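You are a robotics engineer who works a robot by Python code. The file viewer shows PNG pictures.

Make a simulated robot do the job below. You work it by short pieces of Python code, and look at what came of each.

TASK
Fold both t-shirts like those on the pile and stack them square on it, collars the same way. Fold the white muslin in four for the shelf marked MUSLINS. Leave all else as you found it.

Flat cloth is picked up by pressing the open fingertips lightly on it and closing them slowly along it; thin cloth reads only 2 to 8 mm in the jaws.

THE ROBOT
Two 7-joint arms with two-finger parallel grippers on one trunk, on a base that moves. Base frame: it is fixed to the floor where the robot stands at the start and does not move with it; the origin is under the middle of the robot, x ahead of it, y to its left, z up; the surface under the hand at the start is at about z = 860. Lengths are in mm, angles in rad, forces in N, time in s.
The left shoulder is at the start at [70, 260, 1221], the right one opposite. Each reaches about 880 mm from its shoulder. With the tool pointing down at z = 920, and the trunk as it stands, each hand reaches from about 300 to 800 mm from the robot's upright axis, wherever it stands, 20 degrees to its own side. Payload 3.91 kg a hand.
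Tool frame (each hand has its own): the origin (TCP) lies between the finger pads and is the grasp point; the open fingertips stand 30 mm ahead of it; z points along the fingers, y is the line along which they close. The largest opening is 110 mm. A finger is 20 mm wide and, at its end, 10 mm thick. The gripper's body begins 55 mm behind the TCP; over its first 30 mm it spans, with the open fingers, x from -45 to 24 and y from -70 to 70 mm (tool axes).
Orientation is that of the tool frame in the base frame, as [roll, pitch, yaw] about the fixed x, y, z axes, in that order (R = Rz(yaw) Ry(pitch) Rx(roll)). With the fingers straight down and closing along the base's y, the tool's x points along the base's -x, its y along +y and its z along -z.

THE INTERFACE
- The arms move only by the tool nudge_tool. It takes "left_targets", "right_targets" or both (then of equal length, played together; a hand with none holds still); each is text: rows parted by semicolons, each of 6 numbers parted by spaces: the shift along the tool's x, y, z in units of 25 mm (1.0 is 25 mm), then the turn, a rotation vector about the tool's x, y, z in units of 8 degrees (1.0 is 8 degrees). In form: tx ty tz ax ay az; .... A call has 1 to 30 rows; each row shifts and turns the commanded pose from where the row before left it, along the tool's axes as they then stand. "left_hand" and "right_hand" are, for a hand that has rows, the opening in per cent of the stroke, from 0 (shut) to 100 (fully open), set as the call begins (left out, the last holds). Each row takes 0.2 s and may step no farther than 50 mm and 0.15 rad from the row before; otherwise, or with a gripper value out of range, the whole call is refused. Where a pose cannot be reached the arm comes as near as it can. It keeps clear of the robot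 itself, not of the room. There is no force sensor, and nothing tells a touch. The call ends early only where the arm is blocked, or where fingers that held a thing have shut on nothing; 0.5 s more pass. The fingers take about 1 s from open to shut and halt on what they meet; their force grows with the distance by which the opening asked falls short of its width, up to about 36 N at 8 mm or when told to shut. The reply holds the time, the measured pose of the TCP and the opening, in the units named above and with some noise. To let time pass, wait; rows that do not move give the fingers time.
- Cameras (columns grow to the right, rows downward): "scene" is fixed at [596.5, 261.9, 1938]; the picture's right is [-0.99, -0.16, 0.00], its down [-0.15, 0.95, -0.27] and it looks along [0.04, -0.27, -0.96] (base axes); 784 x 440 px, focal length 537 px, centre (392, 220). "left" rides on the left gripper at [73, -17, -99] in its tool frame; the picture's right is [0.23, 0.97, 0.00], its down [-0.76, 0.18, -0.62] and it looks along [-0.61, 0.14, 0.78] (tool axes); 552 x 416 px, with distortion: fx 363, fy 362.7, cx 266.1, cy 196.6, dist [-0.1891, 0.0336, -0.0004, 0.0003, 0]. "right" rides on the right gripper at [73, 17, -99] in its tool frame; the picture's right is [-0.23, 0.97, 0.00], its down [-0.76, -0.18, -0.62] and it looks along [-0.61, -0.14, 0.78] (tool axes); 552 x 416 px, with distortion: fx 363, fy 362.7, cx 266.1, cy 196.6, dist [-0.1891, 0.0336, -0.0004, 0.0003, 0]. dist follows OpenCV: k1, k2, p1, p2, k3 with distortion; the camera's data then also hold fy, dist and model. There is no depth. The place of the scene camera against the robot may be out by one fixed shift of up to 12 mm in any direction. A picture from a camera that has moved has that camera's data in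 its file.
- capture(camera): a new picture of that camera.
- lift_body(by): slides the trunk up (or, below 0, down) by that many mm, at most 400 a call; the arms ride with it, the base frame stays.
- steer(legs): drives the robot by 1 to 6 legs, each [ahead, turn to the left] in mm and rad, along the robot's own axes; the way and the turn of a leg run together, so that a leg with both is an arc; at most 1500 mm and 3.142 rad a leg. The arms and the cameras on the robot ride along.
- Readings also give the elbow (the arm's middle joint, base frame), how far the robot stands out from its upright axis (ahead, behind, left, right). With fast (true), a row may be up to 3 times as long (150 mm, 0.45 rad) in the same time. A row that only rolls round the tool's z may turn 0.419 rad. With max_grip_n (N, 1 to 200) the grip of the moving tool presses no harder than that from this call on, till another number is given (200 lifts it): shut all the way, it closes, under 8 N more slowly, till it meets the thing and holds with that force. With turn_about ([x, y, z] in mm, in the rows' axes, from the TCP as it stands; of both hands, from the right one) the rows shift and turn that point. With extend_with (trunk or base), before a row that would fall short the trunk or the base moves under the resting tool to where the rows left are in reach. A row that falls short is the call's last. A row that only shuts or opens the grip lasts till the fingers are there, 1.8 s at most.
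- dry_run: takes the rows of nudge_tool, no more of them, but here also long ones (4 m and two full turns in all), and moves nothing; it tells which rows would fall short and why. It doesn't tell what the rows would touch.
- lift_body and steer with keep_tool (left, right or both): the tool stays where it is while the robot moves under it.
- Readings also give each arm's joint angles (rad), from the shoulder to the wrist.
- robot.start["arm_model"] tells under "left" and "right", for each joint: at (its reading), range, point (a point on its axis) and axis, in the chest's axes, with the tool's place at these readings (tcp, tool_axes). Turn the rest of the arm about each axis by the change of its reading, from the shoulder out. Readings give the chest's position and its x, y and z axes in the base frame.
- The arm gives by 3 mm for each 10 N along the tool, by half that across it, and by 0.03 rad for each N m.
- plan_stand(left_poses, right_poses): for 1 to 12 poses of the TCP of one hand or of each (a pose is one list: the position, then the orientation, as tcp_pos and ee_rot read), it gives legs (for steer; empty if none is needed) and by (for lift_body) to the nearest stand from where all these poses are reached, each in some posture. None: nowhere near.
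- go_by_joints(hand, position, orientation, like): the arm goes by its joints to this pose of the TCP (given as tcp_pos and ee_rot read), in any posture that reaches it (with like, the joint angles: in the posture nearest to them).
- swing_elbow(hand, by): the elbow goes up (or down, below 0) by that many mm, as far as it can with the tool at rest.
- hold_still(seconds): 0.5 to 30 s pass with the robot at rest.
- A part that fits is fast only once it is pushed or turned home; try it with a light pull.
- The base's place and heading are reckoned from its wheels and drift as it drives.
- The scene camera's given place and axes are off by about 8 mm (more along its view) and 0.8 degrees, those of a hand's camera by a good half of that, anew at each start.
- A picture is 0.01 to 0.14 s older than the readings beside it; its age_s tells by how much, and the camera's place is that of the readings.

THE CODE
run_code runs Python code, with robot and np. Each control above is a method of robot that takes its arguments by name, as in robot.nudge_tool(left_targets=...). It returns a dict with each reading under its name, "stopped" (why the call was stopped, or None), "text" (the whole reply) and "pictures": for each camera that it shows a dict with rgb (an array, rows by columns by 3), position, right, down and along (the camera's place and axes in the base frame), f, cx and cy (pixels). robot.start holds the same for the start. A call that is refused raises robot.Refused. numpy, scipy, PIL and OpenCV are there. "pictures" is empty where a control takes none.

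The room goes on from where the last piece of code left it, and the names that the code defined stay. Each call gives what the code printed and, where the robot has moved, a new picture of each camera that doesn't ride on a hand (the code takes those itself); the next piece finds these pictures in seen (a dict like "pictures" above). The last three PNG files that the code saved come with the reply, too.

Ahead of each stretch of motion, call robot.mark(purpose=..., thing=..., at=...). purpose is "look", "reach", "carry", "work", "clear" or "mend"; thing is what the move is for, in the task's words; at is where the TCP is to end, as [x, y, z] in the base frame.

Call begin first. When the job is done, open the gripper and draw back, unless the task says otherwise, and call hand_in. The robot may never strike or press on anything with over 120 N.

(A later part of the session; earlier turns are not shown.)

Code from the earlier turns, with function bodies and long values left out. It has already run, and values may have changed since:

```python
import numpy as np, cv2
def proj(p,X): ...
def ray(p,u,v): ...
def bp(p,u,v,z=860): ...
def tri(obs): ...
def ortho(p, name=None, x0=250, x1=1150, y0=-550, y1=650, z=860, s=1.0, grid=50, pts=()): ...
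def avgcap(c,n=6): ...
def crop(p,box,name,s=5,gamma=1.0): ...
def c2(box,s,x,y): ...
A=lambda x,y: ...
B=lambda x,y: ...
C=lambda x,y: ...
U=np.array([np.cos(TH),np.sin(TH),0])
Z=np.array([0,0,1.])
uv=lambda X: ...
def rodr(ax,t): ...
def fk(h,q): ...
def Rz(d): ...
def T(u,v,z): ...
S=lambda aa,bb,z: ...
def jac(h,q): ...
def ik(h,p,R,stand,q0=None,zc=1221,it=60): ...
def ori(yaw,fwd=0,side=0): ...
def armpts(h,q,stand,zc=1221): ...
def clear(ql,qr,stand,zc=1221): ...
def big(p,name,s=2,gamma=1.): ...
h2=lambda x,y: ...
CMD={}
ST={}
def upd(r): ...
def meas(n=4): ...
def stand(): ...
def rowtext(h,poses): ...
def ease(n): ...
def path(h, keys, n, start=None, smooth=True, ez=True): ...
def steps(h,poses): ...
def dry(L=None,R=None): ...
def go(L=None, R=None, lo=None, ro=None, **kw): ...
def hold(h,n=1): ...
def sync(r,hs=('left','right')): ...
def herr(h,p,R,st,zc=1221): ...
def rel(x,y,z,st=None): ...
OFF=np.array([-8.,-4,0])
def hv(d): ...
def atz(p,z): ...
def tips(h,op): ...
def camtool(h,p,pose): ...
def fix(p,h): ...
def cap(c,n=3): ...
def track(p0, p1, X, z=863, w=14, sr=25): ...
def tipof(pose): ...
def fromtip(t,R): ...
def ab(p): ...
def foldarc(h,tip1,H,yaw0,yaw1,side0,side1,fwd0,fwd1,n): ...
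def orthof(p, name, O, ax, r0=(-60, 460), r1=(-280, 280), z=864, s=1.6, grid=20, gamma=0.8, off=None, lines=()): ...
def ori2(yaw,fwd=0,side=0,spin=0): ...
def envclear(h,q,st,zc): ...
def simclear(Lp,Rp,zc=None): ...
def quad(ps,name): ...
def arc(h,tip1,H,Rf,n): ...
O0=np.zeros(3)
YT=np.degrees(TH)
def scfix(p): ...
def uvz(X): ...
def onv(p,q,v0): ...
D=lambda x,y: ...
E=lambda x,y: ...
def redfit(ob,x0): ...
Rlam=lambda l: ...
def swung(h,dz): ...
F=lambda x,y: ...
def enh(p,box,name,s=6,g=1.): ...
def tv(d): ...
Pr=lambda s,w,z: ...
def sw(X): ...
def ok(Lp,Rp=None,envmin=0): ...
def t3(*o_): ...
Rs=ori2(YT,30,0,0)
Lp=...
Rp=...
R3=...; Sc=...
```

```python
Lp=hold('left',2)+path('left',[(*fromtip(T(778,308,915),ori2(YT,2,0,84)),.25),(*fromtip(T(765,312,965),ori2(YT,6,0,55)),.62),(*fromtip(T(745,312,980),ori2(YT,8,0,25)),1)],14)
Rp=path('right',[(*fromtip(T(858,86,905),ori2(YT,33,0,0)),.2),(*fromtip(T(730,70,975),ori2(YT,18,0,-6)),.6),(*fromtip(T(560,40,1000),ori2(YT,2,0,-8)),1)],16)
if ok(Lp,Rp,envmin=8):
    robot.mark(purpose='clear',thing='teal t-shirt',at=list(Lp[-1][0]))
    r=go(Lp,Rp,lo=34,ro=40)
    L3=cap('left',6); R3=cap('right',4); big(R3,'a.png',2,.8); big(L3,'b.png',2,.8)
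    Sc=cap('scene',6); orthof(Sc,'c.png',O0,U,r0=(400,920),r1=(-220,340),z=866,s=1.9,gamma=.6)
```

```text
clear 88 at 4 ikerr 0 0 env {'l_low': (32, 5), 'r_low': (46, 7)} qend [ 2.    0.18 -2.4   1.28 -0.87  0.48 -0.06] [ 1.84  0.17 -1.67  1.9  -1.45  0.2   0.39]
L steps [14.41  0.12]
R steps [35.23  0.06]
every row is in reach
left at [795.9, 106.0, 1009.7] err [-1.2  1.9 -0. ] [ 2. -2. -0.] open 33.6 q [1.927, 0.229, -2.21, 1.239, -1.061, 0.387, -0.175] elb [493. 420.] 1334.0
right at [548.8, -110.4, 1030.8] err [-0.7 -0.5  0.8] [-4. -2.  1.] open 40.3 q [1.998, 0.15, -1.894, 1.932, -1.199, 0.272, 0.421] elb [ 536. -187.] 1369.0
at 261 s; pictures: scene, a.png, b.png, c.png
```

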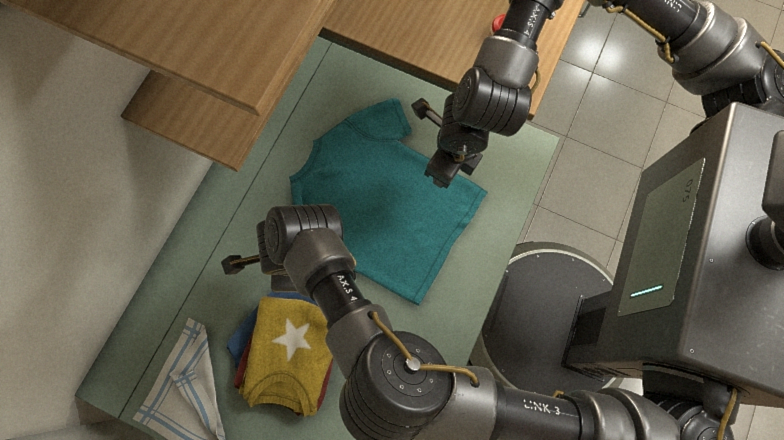

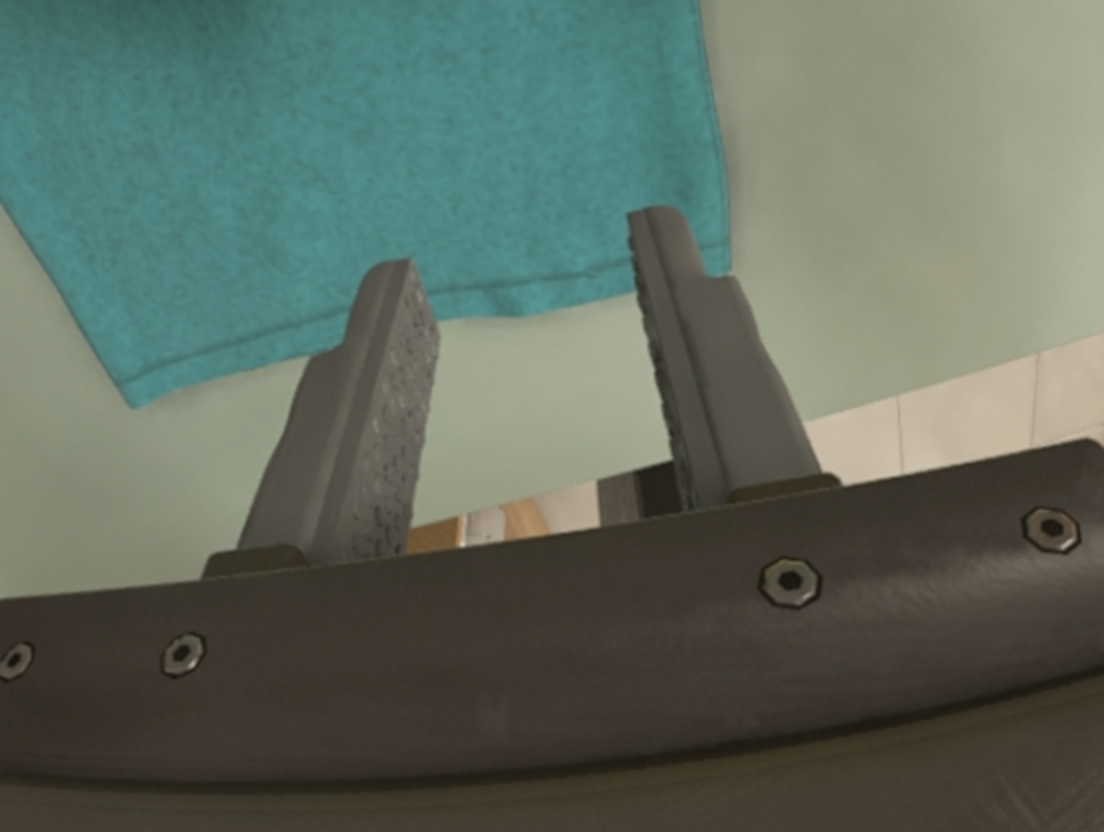

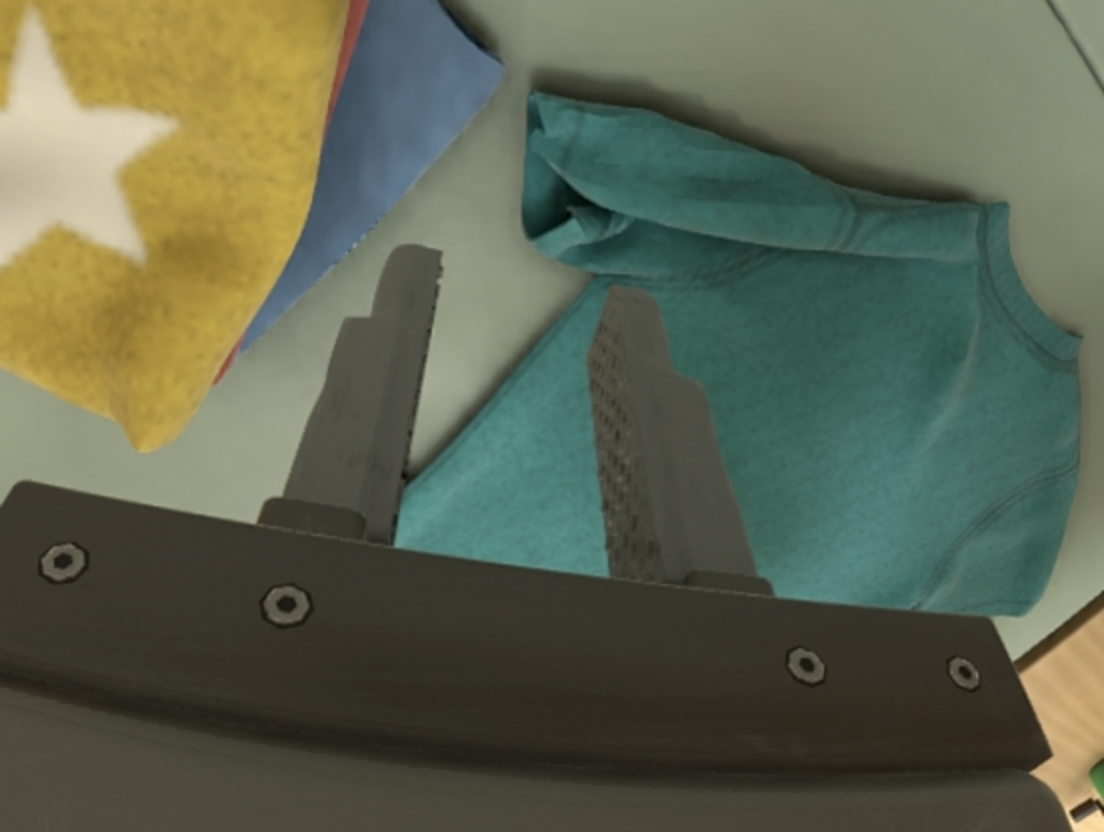

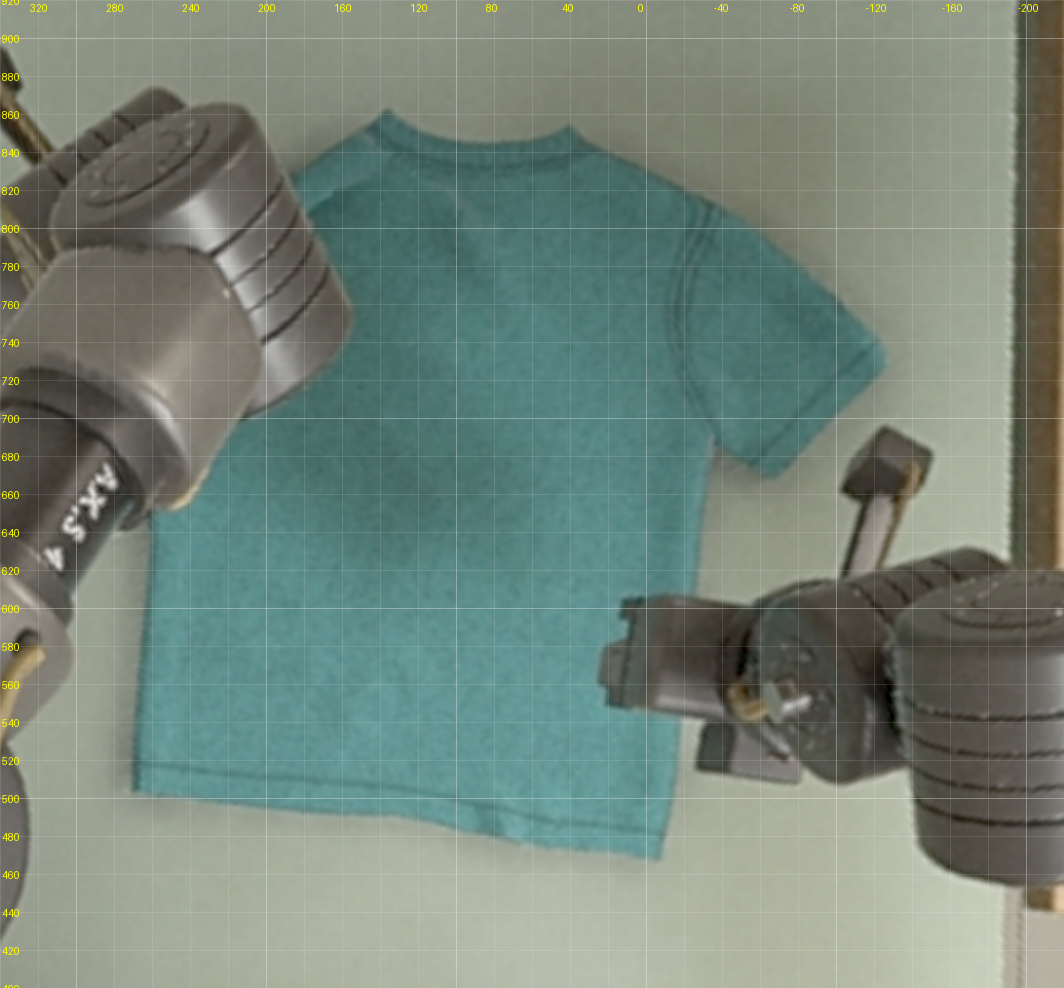

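```python
L3=cap('left',10); crop(L3,(245,30,405,160),'a.png',7,.8)
orthof(L3,'b.png',O0,U,r0=(660,880),r1=(110,350),z=876,s=4.5,gamma=.75)
```

```text
at 261 s; pictures: a.png, b.png
```

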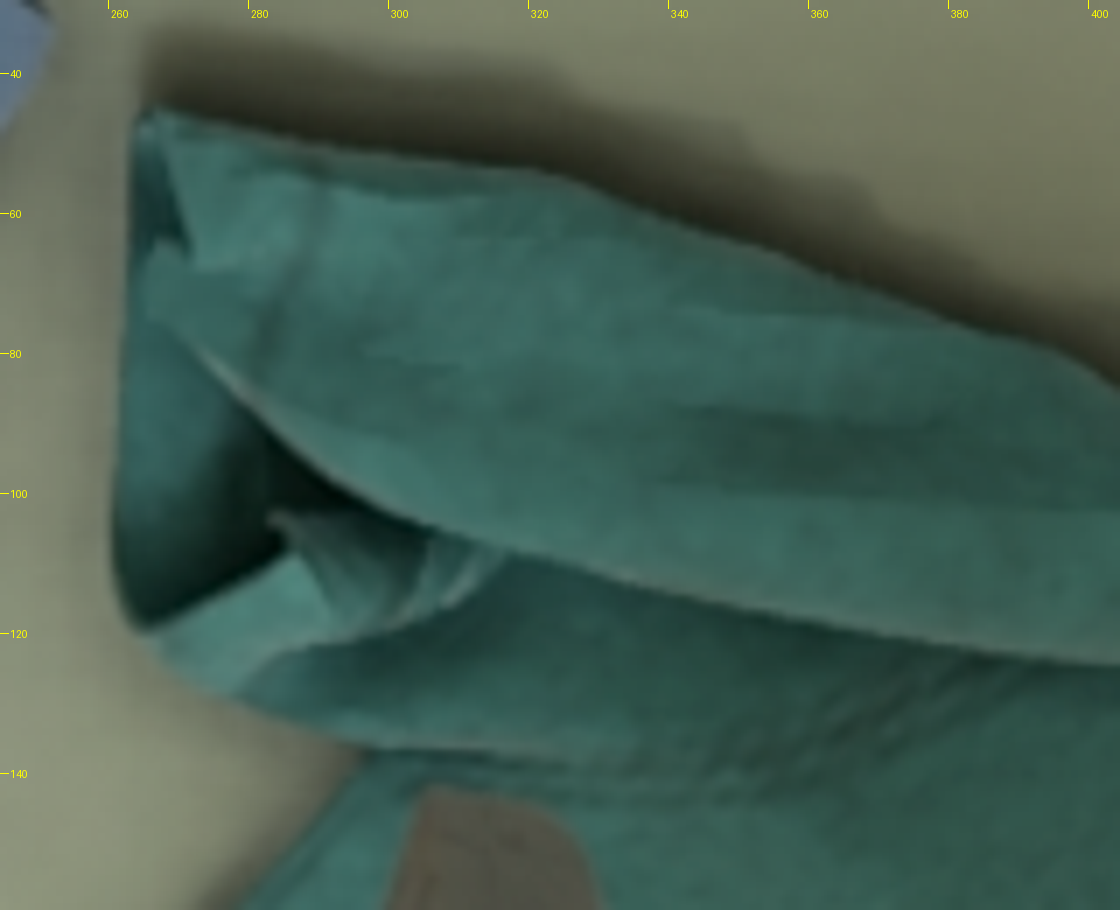

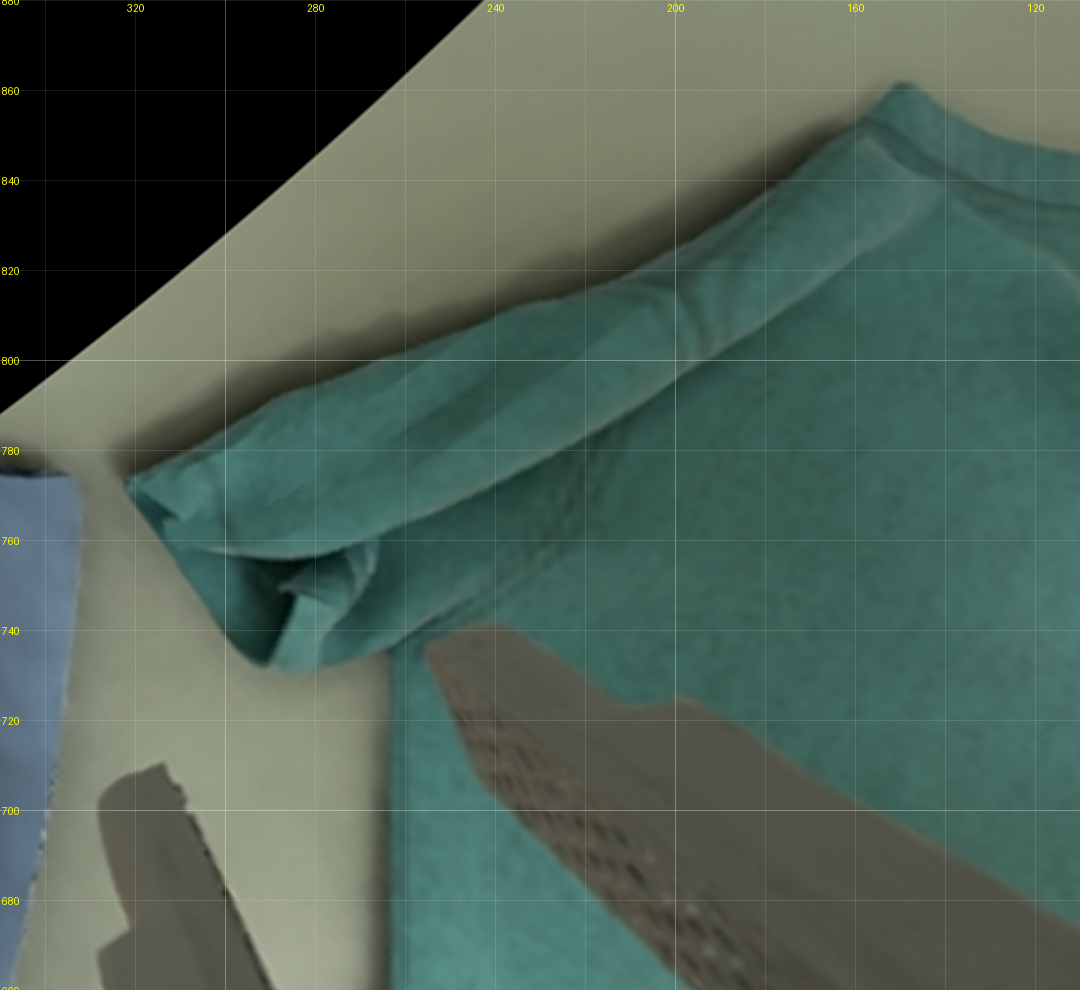

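```python
Rg=ori2(YT,0,0,114)
Lp=path('left',[(*fromtip(T(756,285,935),ori2(YT,3,0,85)),.55),(*fromtip(T(762,275,895),Rg),.84),(*fromtip(T(762,275,866.5),Rg),1)],17)
if ok(Lp,None,envmin=8):
    robot.mark(purpose='work',thing='teal t-shirt sleeve',at=list(Lp[-1][0]))
    r=go(Lp,lo=16)
    L3=cap('left',4)
    e=np.array(r['left_tcp_pos'])-CMD['left'][0]
    Lp=path('left',[fromtip(T(764,276,864.5),Rg)],3)
    r=go(Lp,lo=72)
    L4=cap('left',4); quad([L3,L4],'b.png')
```

```text
clear 132 at 16 ikerr 0 0 env {'l_low': (25, 13)} qend [ 1.56 -0.07 -2.15  0.47 -1.27  0.5   0.96] [ 2.    0.15 -1.89  1.93 -1.2   0.27  0.42]
L steps [10.51  0.14]
every row is in reach
left at [806.7, 64.8, 896.4] err [-1.   2.  -0.1] [-1. -4.  0.] open 16.3 q [1.567, -0.056, -2.143, 0.517, -1.257, 0.487, 0.986] elb [521. 314.] 1203.0
left at [809.2, 65.2, 894.1] err [-0.7  2.  -0.4] [ 1. -4. -2.] open 72.5 q [1.56, -0.077, -2.187, 0.476, -1.244, 0.531, 0.979] elb [520. 306.] 1199.0
at 266 s; pictures: scene, b.png
```

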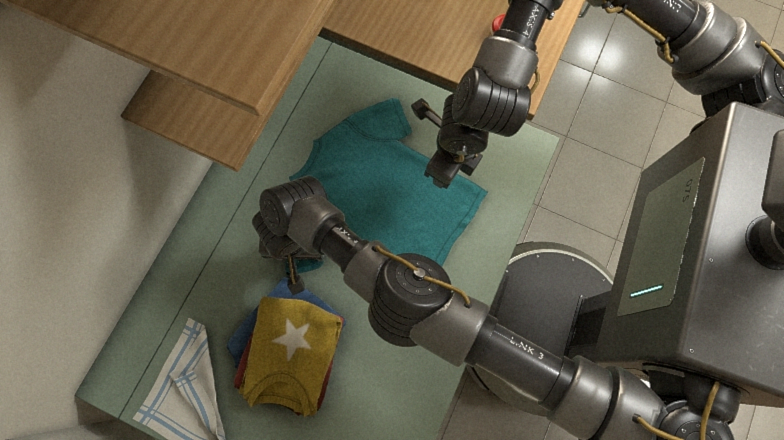

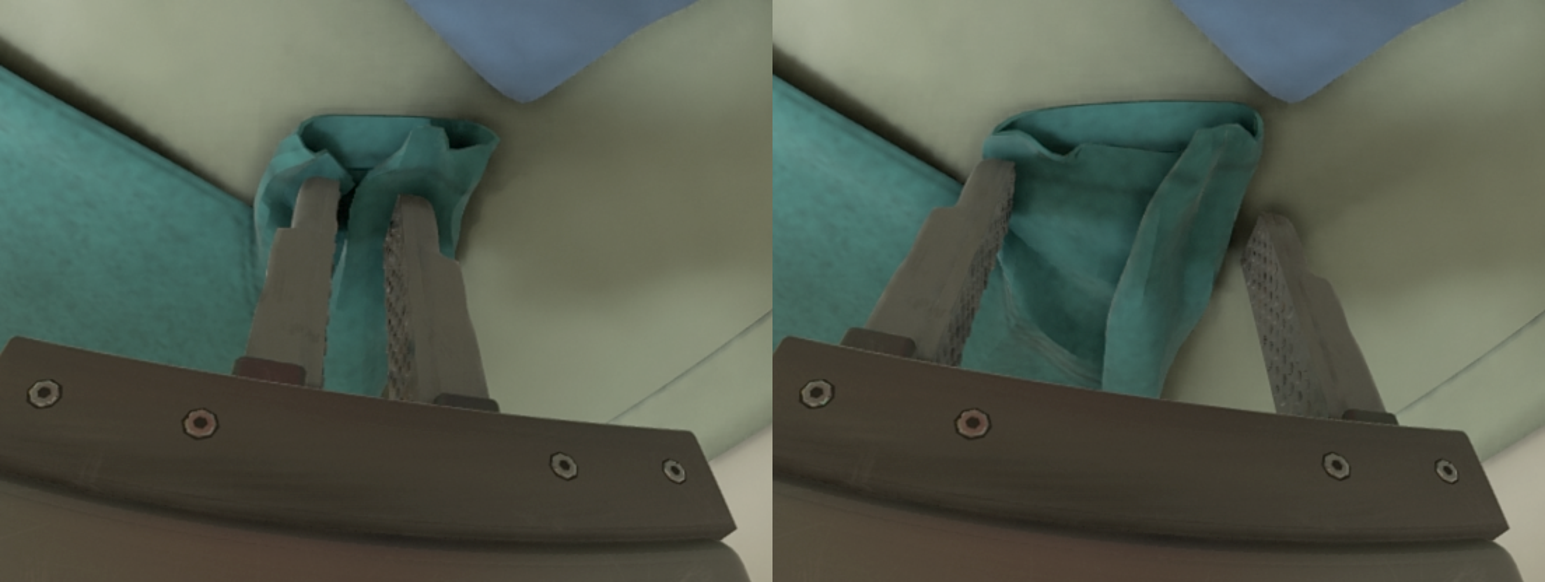

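```python
o=T(486,131,863); ya=YT-6.1; a=hv(ya); b=hv(ya+90)
for q in [(152,95),(240,73),(345,80),(347,97),(150,112)]: print(q,ab(bp(L4,*q,868)),uvz(bp(L4,*q,868)))
st0=np.array(stand(),float)
def trystand(st,Ls,Rs,zc=1221):
    ql=np.array(ST['left_joint angles']); qr=np.array(ST['right_joint angles']); out=[]
    for Lq,Rq in zip(Ls,Rs):
        ql,el=ik('left',*Lq,st,ql,zc,it=150); qr,e2=ik('right',*Rq,st,qr,zc,it=150)
        out.append((round(clear(ql,qr,st,zc)),round(el),round(e2)))
    return out,ql.round(2),qr.round(2)
Ls=[fromtip(S(250,190,862),ori(ya+30,8,3)),fromtip(S(250,83,930),ori(ya,8,-10)),fromtip(S(250,-25,880),ori(ya-30,8,-22))]
Rs=[fromtip(S(12,128,862),ori(ya,0,3)),fromtip(S(12,83,890),ori(ya,0,-5)),fromtip(S(12,36,878),ori(ya,0,-20))]
for d in (0,40,80,120):
    st=st0+np.array([d*np.cos(st0[2]),d*np.sin(st0[2]),0]); print(d,trystand(st,Ls,Rs))
```

```text
(152, 95) [210.7 169.  868. ] [713. 277. 868.]
(240, 73) [230.1 197.9 868. ] [736. 303. 868.]
(345, 80) [259.9 222.5 868. ] [768. 325. 868.]
(347, 97) [265.6 218.6 868. ] [773. 320. 868.]
(150, 112) [214.1 162.4 868. ] [716. 270. 868.]
0 ([(11, 0, 2), (31, 0, 1), (-16, 0, 29)], array([ 1.67, -0.16, -2.45,  0.82, -0.44,  0.89, -0.83]), array([ 1.67, -0.38, -1.94,  1.38, -1.45,  0.29,  0.34]))
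40 ([(45, 0, 2), (54, 0, 1), (19, 0, 29)], array([ 1.7 , -0.06, -2.27,  1.07, -0.59,  0.68, -0.89]), array([ 1.67, -0.38, -1.91,  1.51, -1.45,  0.27,  0.48]))
80 ([(69, 0, 7), (74, 0, 6), (44, 0, 32)], array([ 1.69,  0.03, -2.12,  1.28, -0.71,  0.5 , -0.89]), array([ 1.65, -0.38, -1.87,  1.64, -1.45,  0.25,  0.62]))
120 ([(84, 0, 16), (71, 0, 16), (60, 0, 38)], array([ 1.66,  0.1 , -2.01,  1.46, -0.79,  0.35, -0.85]), array([ 1.63, -0.38, -1.83,  1.76, -1.45,  0.23,  0.75]))
at 266 s; pictures: none, as the robot has not moved
```

```python
QL=np.array([1.75,.25,-1.95,1.4,-1.2,.3,0.]); QR=QL.copy()
def seq(st,Ls,Rs,zc=1221):
    ql=QL.copy(); qr=QR.copy(); c=999; e=0
    for Lq,Rq in zip(Ls,Rs):
        ql,el=ik('left',*Lq,st,ql,zc,it=100); qr,e2=ik('right',*Rq,st,qr,zc,it=100)
        c=min(c,clear(ql,qr,st,zc)); e=max(e,el,e2)
    return round(c),round(e)
F1=(Ls,[fromtip(S(12,128,862),ori(ya,0,3)),fromtip(S(12,83,890),ori(ya,0,-3)),fromtip(S(12,36,878),ori(ya,0,-12))])
F2=([fromtip(S(12,-128,862),ori(ya,0,-3)),fromtip(S(12,-83,890),ori(ya,0,3)),fromtip(S(12,-36,878),ori(ya,0,12))],
    [fromtip(S(245,-190,862),ori(ya-32,8,-3)),fromtip(S(245,-83,930),ori(ya,8,10)),fromtip(S(245,25,880),ori(ya+32,8,22))])
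F3=([fromtip(S(15,62,862),ori2(ya,4,-12,90)),fromtip(S(330,62,888),ori2(ya,22,-12,90))],[fromtip(S(15,-62,862),ori2(ya,4,12,-90)),fromtip(S(330,-62,888),ori2(ya,22,12,-90))])
F4=([fromtip(T(680,560,885),ori2(YT,0,0,90))],[fromtip(T(690,335,868),ori2(YT+90,20,0,0))])
def mk(u_,v_,hd): p=T(u_,v_,0); return np.array([p[0],p[1],np.radians(YT+hd)])
for u_ in (140,170,200):
  for v_ in (70,100,130):
    for hd in (-5,5,15):
        st=mk(u_,v_,hd); print(u_,v_,hd,[seq(st,*F_) for F_ in (F1,F2,F3,F4)])
```

```text
140 70 -5 [(80, 49), (72, 0), (82, 0), (215, 83)]
140 70 5 [(16, 0), (76, 0), (82, 0), (149, 18)]
140 70 15 [(-36, 0), (76, 10), (82, 0), (133, 0)]
140 100 -5 [(71, 27), (76, 0), (82, 0), (192, 60)]
140 100 5 [(21, 0), (76, 0), (82, 0), (133, 0)]
140 100 15 [(-18, 12), (79, 31), (82, 0), (133, 0)]
140 130 -5 [(56, 5), (76, 0), (82, 0), (161, 32)]
140 130 5 [(22, 0), (76, 8), (82, 0), (133, 0)]
140 130 15 [(-5, 29), (86, 53), (77, 9), (133, 0)]
170 70 -5 [(77, 51), (76, 0), (82, 0), (206, 73)]
170 70 5 [(37, 4), (76, 0), (82, 0), (140, 8)]
170 70 15 [(7, 0), (76, 13), (82, 0), (133, 0)]
170 100 -5 [(77, 30), (76, 0), (82, 0), (182, 49)]
170 100 5 [(43, 0), (76, 0), (82, 0), (133, 0)]
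170 100 15 [(1, 0), (77, 34), (73, 13), (133, 0)]
170 130 -5 [(70, 9), (76, 0), (82, 0), (152, 21)]
170 130 5 [(47, 0), (75, 14), (82, 0), (133, 0)]
170 130 15 [(8, 10), (82, 56), (67, 28), (133, 0)]
200 70 -5 [(72, 56), (67, 0), (78, 20), (202, 67)]
200 70 5 [(53, 12), (76, 0), (82, 0), (133, 0)]
200 70 15 [(27, 0), (74, 19), (74, 11), (133, 0)]
200 100 -5 [(73, 35), (74, 0), (79, 10), (174, 41)]
200 100 5 [(57, 0), (76, 3), (82, 0), (133, 0)]
200 100 15 [(29, 0), (75, 39), (62, 29), (133, 0)]
200 130 -5 [(78, 15), (76, 0), (82, 0), (143, 11)]
200 130 5 [(65, 0), (73, 22), (76, 10), (133, 0)]
200 130 15 [(20, 0), (77, 60), (57, 45), (133, 0)]
at 266 s; pictures: none, as the robot has not moved
```

```python
RcL=ori(ya+38,8,3)
Lp=path('left',[(*fromtip(T(764,277,900),ori2(YT,1,0,106)),.22),(*fromtip(T(757,290,940),ori2(YT,5,0,70)),.6),(*fromtip(S(240,190,945),RcL),1)],15)
Rp=path('right',[fromtip(T(520,100,965),ori(ya,0,8))],15)
if ok(Lp,Rp,envmin=8):
    robot.mark(purpose='reach',thing='teal t-shirt',at=list(Lp[-1][0]))
    r=go(Lp,Rp,lo=38,ro=38)
    Sa=cap('scene',6); La=cap('left',4); Ra=cap('right',4)
    r=robot.steer(legs=[[80,0]],keep_tool='both'); print(r['text']); sync(r)
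    Sc=cap('scene',6); L3=cap('left',6); R3=cap('right',6); quad([La,Ra,L3,R3],'b.png')
```

```text
clear 131 at 0 ikerr 0 0 env {'l_low': (27, 1)} qend [ 1.87  0.07 -2.3   1.12 -1.09  0.42 -0.03] [ 1.89  0.08 -1.85  1.98 -1.09  0.12  0.53]
L steps [11.43  0.14]
R steps [6.53 0.01]
every row is in reach
left at [792.0, 85.6, 973.3] err [-0.7  2.2 -1.4] [-3. -1. -1.] open 37.4 q [1.843, 0.093, -2.232, 1.103, -1.15, 0.377, -0.072] elb [510. 370.] 1304.0
right at [526.4, -46.2, 994.9] err [ 0.  -0.6  0.2] [ 3. -3. -4.] open 37.3 q [1.883, 0.096, -1.841, 1.988, -1.103, 0.117, 0.524] elb [ 549. -165.] 1329.0
t: 271.6
left_tcp_pos: [788.7, 86.7, 973.9]
left_ee_rot: [-3.093, -0.141, 0.29]
left_opening: 37.4
left_joint angles: [1.892, 0.246, -2.11, 1.567, -1.192, 0.185, 0.195]
left_elbow: [666.0, 265.0, 1323.0]
right_tcp_pos: [522.8, -45.8, 995.4]
right_ee_rot: [-2.998, -0.003, -0.377]
right_opening: 37.3
right_joint angles: [1.904, 0.035, -1.791, 2.25, -1.107, 0.024, 0.834]
right_elbow: [563.0, -295.0, 1339.0]
trunk travel left (down, up): [-731.0, 209.0]
robot x, y, heading: [187.4, 21.7, -0.182]
stands out: [650.0, 280.0, 400.0, 320.0]
chest position: [183.6, 22.4, 1220.8]
chest axes: [[0.9832, -0.1825, 0.0004], [0.1825, 0.9832, -0.0001], [-0.0004, 0.0001, 1.0]]
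at 272 s; pictures: scene, b.png
```

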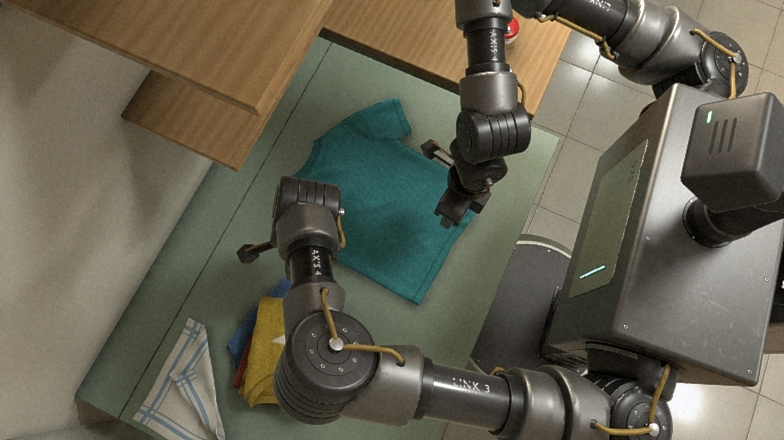

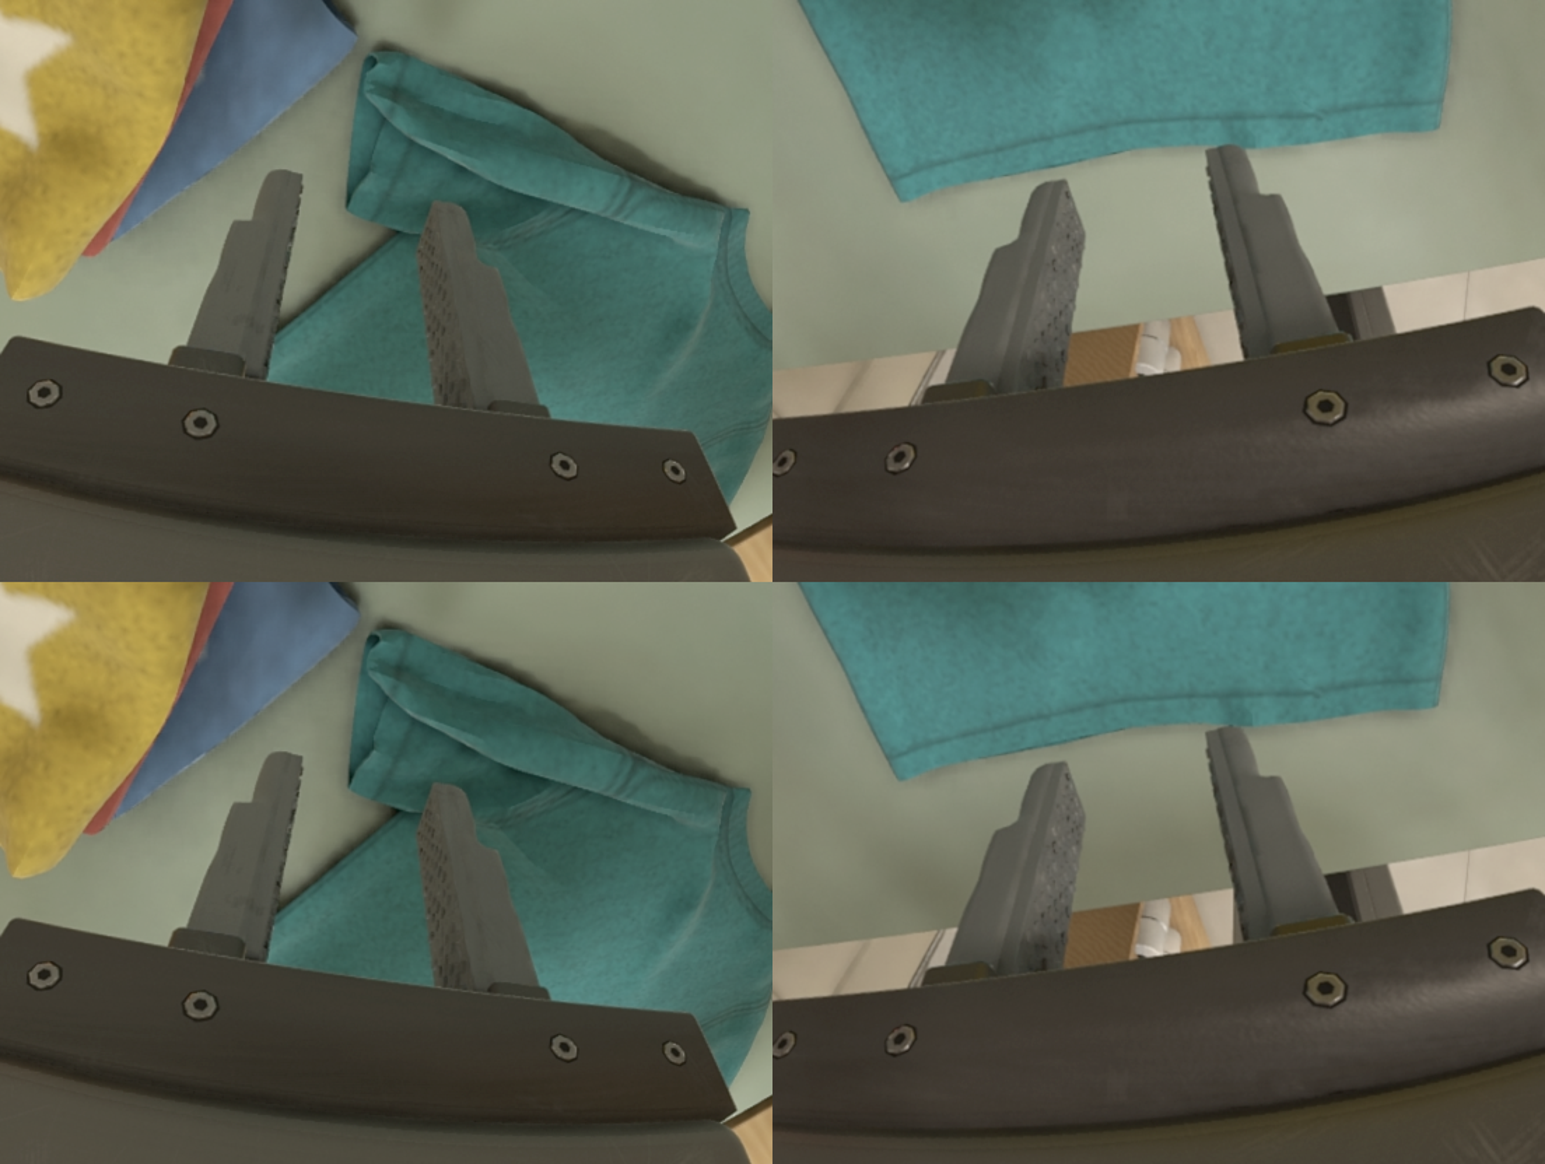

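```python
def flowshift(pa,pb,z,box):
    A_=orthof(pa,None,O0,U,r0=box[0],r1=box[1],z=z,s=2); B_=orthof(pb,None,O0,U,r0=box[0],r1=box[1],z=z,s=2)
    ga=cv2.cvtColor(A_,cv2.COLOR_RGB2GRAY).astype(np.float32); gb=cv2.cvtColor(B_,cv2.COLOR_RGB2GRAY).astype(np.float32)
    ga-=cv2.GaussianBlur(ga,(0,0),8); gb-=cv2.GaussianBlur(gb,(0,0),8)
    (dx,dy),resp=cv2.phaseCorrelate(ga,gb,cv2.createHanningWindow(ga.shape[::-1],cv2.CV_32F))
    return np.round([-dy/2,-dx/2,resp],2)
print('L',flowshift(La,L3,870,((740,850),(130,330))))
print('R',flowshift(Ra,R3,864,((480,530),(100,285))))
print('R vs scene',flowshift(Sc,R3,864,((480,540),(190,290))))
orthof(L3,'b.png',o,a,r0=(160,400),r1=(20,260),z=868,s=4,gamma=.75)
orthof(R3,'a.png',o,a,r0=(-40,80),r1=(-160,180),z=864,s=3,gamma=.75)
```

```text
L [-1.7   0.39  0.83]
R [-1.43  0.06  0.65]
R vs scene [-3.09  4.06  0.11]
at 272 s; pictures: b.png, a.png
```

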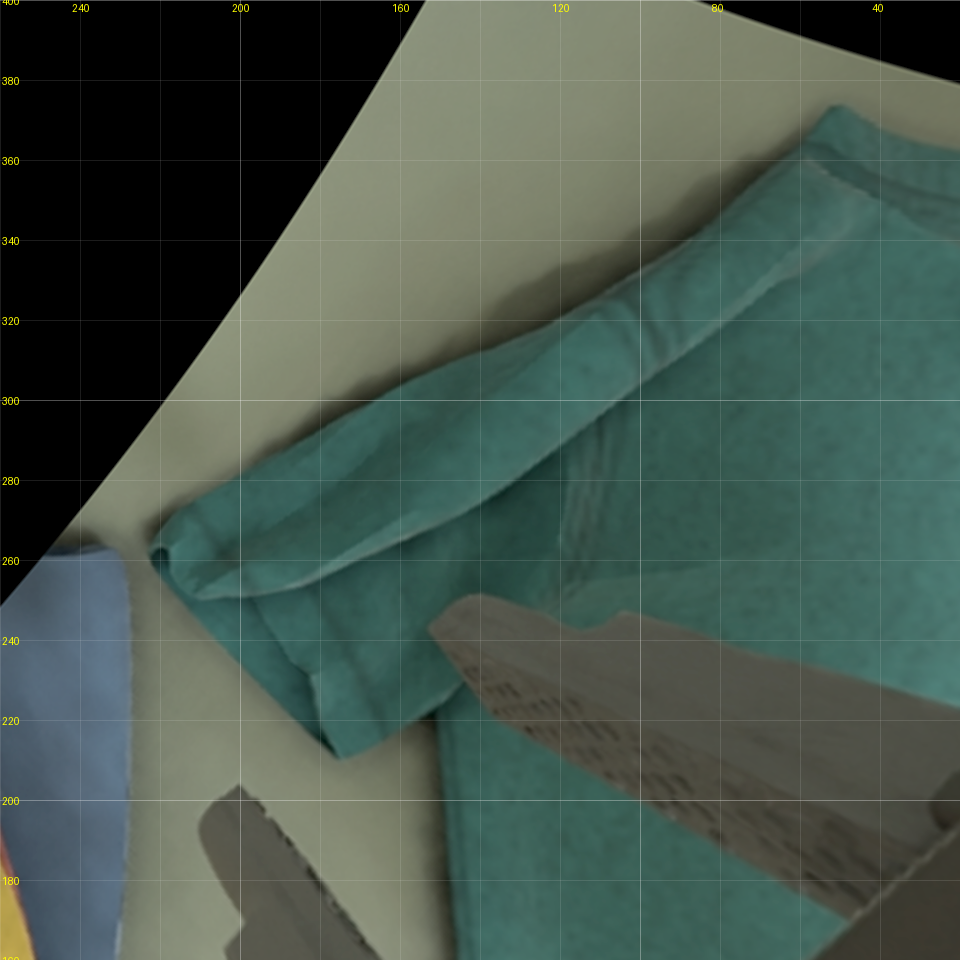

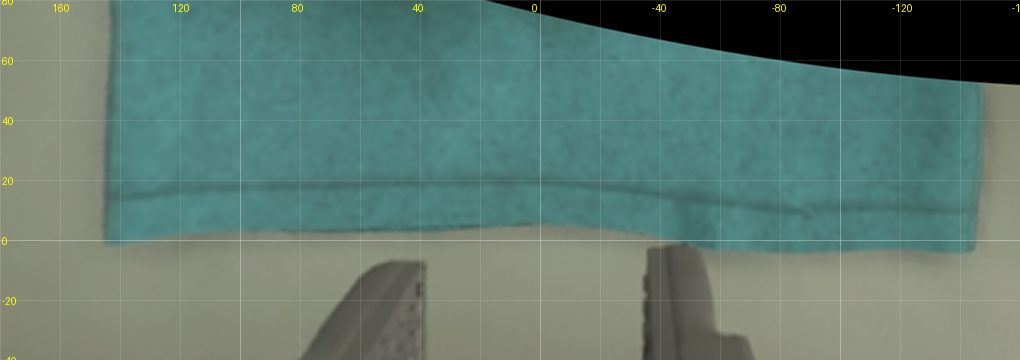

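```python
OFF=OFF-1.5*U
RcL=ori(ya+43,2,-3); RhR=ori(ya,0,0); nL=-np.sin(np.radians(43))*a+np.cos(np.radians(43))*b
Lp=path('left',[(*fromtip(S(241,184,925),RcL),.5),(*fromtip(S(241,183.5,885),RcL),.8),(*fromtip(S(241,183.5,862.5),RcL),1)],13)
Rp=path('right',[(*fromtip(S(18,100,915),ori(ya,0,3)),.55),(*fromtip(S(14,129,880),RhR),.82),(*fromtip(S(14,129.5,861),RhR),1)],13)
if ok(Lp,Rp,envmin=8):
    robot.mark(purpose='reach',thing='teal t-shirt, left cuff and hem corner',at=list(Lp[-1][0]))
    r=go(Lp,Rp)
    L3=cap('left',4); R3=cap('right',4); quad([L3,R3],'b.png')
```

```text
clear 78 at 11 ikerr 0 16 env {'l_low': (53, 3)} qend [ 1.72  0.29 -2.11  1.48 -1.04  0.14  0.19] [ 1.46 -0.38 -1.69  1.49 -1.45 -0.1   0.49]
L steps [14.31  0.03]
R steps [23.17  0.02]
right hand would fall short: row 10 (row 10: joint 2, 5 at its end (1 is at the shoulder); short by 11.0 mm and 0.017 rad; no clear posture reaches the last pose from here; it does with the tool turned by [0.244, -0.105, 0.0] rad about the base axes; with extend_with the robot looks for a place from which the rows are in reach)
at 272 s; pictures: scene
```

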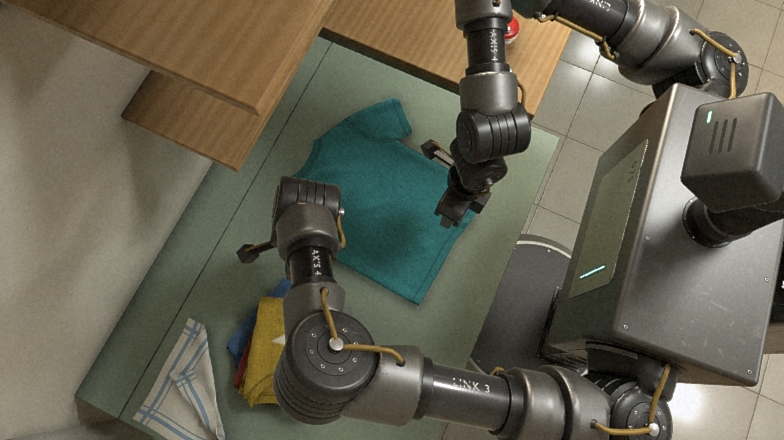

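```python
st=stand()
for zc in (1221,1180,1260):
  for fw in (-8,-4,0,4,8):
    print(zc,fw,[ (sd,round(ik('right',*fromtip(S(14,129.5,861),ori(ya,fw,sd)),st,ST['right_joint angles'],zc,it=200)[1])) for sd in (-2,0,2,3,4,6)])
```

```text
1221 -8 [(-2, 13), (0, 5), (2, 0), (3, 0), (4, 0), (6, 0)]
1221 -4 [(-2, 18), (0, 10), (2, 3), (3, 0), (4, 0), (6, 0)]
1221 0 [(-2, 24), (0, 16), (2, 9), (3, 5), (4, 2), (6, 0)]
1221 4 [(-2, 31), (0, 24), (2, 17), (3, 13), (4, 10), (6, 3)]
1221 8 [(-2, 39), (0, 32), (2, 25), (3, 22), (4, 18), (6, 12)]
1180 -8 [(-2, 12), (0, 4), (2, 0), (3, 0), (4, 0), (6, 0)]
1180 -4 [(-2, 17), (0, 9), (2, 2), (3, 0), (4, 0), (6, 0)]
1180 0 [(-2, 23), (0, 16), (2, 9), (3, 5), (4, 2), (6, 0)]
1180 4 [(-2, 30), (0, 23), (2, 16), (3, 13), (4, 10), (6, 3)]
1180 8 [(-2, 39), (0, 32), (2, 25), (3, 22), (4, 19), (6, 12)]
1260 -8 [(-2, 14), (0, 6), (2, 0), (3, 0), (4, 0), (6, 0)]
1260 -4 [(-2, 18), (0, 10), (2, 3), (3, 0), (4, 0), (6, 0)]
1260 0 [(-2, 23), (0, 16), (2, 8), (3, 5), (4, 1), (6, 0)]
1260 4 [(-2, 30), (0, 23), (2, 15), (3, 12), (4, 8), (6, 1)]
1260 8 [(-2, 38), (0, 31), (2, 24), (3, 20), (4, 17), (6, 9)]
at 272 s; pictures: none, as the robot has not moved
```

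```python
RhR=ori(ya,-8,1.5)
Rp=path('right',[(*fromtip(S(18,100,915),ori(ya,-5,3)),.55),(*fromtip(S(13,129,880),RhR),.82),(*fromtip(S(13,129.5,862.4),RhR),1)],13)
if ok(Lp,Rp,envmin=8):
    robot.mark(purpose='reach',thing='teal t-shirt, left cuff and hem corner',at=list(Lp[-1][0]))
    r=go(Lp,Rp)
    L3=cap('left',4); R3=cap('right',4); quad([L3,R3],'b.png')
```

```text
clear 58 at 11 ikerr 0 0 env {'l_low': (53, 3)} qend [ 1.72  0.29 -2.11  1.48 -1.04  0.14  0.19] [ 1.47 -0.38 -1.7   1.39 -1.39  0.04  0.4 ]
L steps [14.31  0.03]
R steps [23.18  0.02]
every row is in reach
left at [793.6, 80.8, 892.9] err [0.3 0.1 0.5] [-2.  4.  4.] open 37.4 q [1.707, 0.293, -2.096, 1.459, -1.052, 0.141, 0.173] elb [579. 450.] 1257.0
right at [566.9, 110.5, 893.6] err [ 0.4 -0.2  1.5] [-2. -5. -2.] open 37.2 q [1.644, -0.412, -1.908, 1.45, -1.126, 0.215, 0.51] elb [582.  23.] 1236.0
at 275 s; pictures: scene, b.png
```

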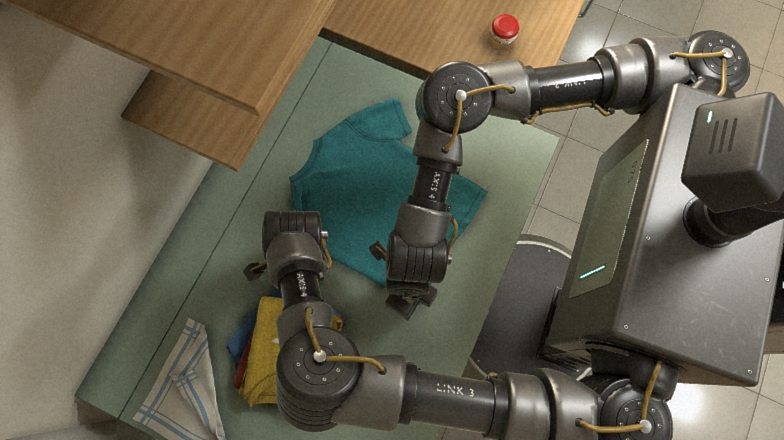

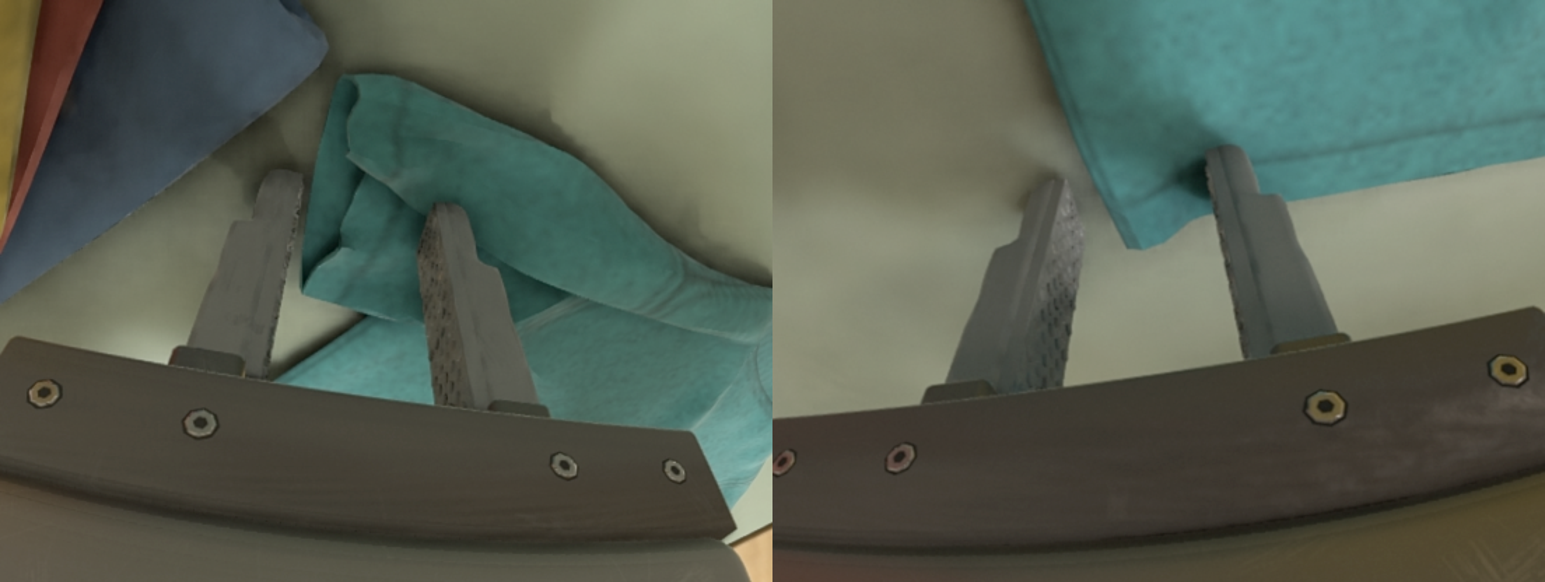

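```python
Lp=path('left',[(CMD['left'][0]-nL*10+Z*.3,RcL)],11,ez=False); Rp=path('right',[(CMD['right'][0]-b*10+Z*.4,RhR)],11,ez=False)
robot.mark(purpose='work',thing='teal t-shirt, pinch left cuff and hem corner',at=list(Lp[-1][0]))
S5=cap('scene',4)
r=go(Lp,Rp,lo=0,ro=0,max_grip_n=7)
L3=cap('left',4); R3=cap('right',4); quad([L3,R3],'b.png')
Sc=cap('scene',6); orthof(Sc,'c.png',o,a,z=866)
print(track(S5,Sc,S(374,-50,0)-OFF),track(S5,Sc,S(0,-140,0)-OFF))
```

```text
left at [796.5, 72.4, 893.8] err [-0.4  1.   1.1] [ 6. -3.  2.] open 3.7 q [1.705, 0.265, -2.094, 1.429, -1.063, 0.148, 0.171] elb [582. 440.] 1256.0
right at [563.2, 102.0, 893.3] err [0.4 0.6 0.8] [ 1. -2. -2.] open 2.8 q [1.641, -0.384, -1.901, 1.494, -1.126, 0.197, 0.522] elb [587.  14.] 1235.0
(array([ 0. , 10.5,  0. ]), 0.99) (array([-4. ,  9.5,  0. ]), 0.98)
at 280 s; pictures: scene, b.png, c.png
```

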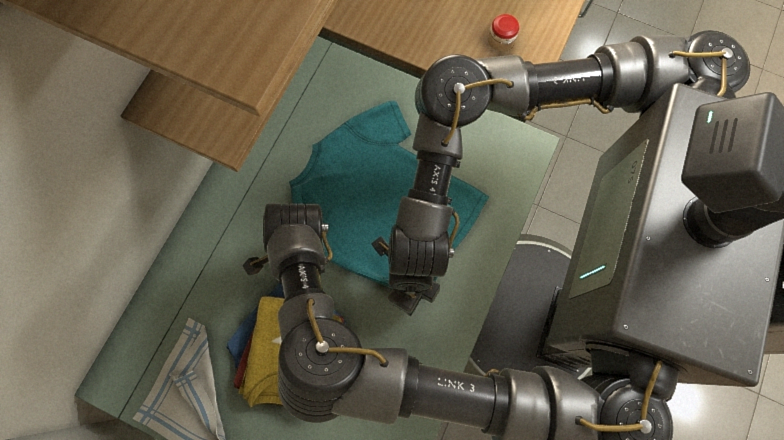

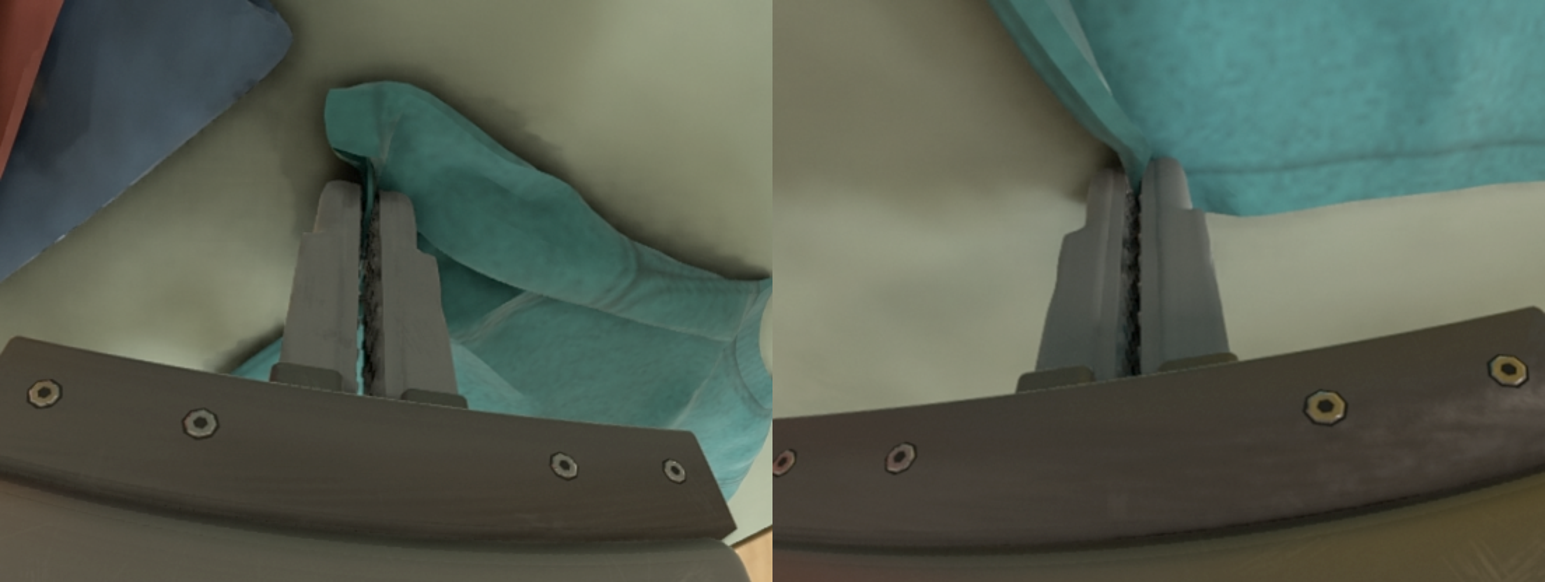

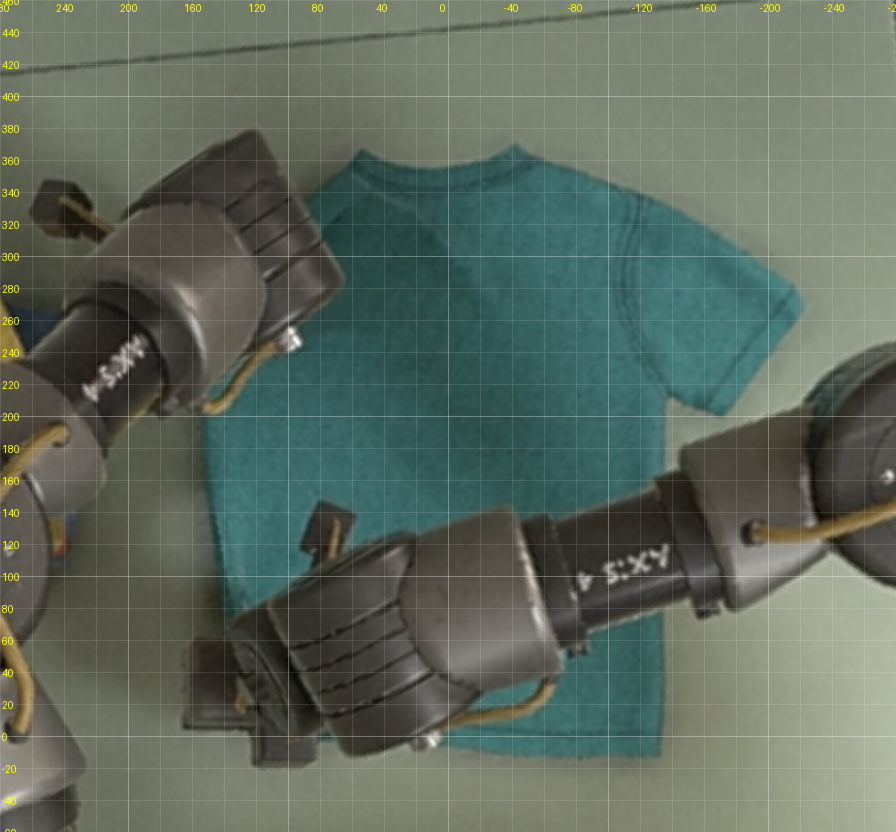

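```python
o=o-4*a+8*b
tl,tr=ab(tipof(CMD['left'])),ab(tipof(CMD['right'])); print(tl,tr)
Lp=foldarc('left',S(tl[0],166-tl[1],882),62,ya+43,ya-38,-3,18,2,12,18)
Rp=foldarc('right',S(tr[0],52,877),22,ya,ya,1.5,32,-8,-2,18)
if ok(Lp,Rp,envmin=8):
    robot.mark(purpose='work',thing='teal t-shirt, fold left side',at=list(Lp[-1][0]))
    r=go(Lp,Rp,lo=0,ro=0,max_grip_n=20)
    L3=cap('left',4); R3=cap('right',4); quad([L3,R3],'b.png')
    Sc=cap('scene',6); orthof(Sc,'c.png',o,a,z=866)
```

```text
[251.8 168.2 862.8] [ 17.  111.5 862.8]
clear 2 at 15 ikerr 0 0 env {'l_low': (47, 3)} qend [ 1.85 -0.21 -2.25  1.58 -0.97 -0.08 -0.61] [ 1.5   0.08 -1.87  2.16 -0.84 -0.52  0.51]
L steps [19.57  0.1 ]
R steps [7.85 0.04]
every row is in reach
left at [725.0, -87.5, 909.4] err [-0.   0.3 -0.5] [1. 0. 1.] open 3.2 q [1.78, -0.161, -2.133, 1.546, -1.087, -0.14, -0.681] elb [590. 280.] 1281.0
right at [533.0, 32.9, 902.8] err [ 0.6 -0.3  0.4] [0. 0. 0.] open 2.5 q [1.494, 0.086, -1.857, 2.155, -0.848, -0.513, 0.496] elb [ 640. -154.] 1183.0
at 284 s; pictures: scene, b.png, c.png
```

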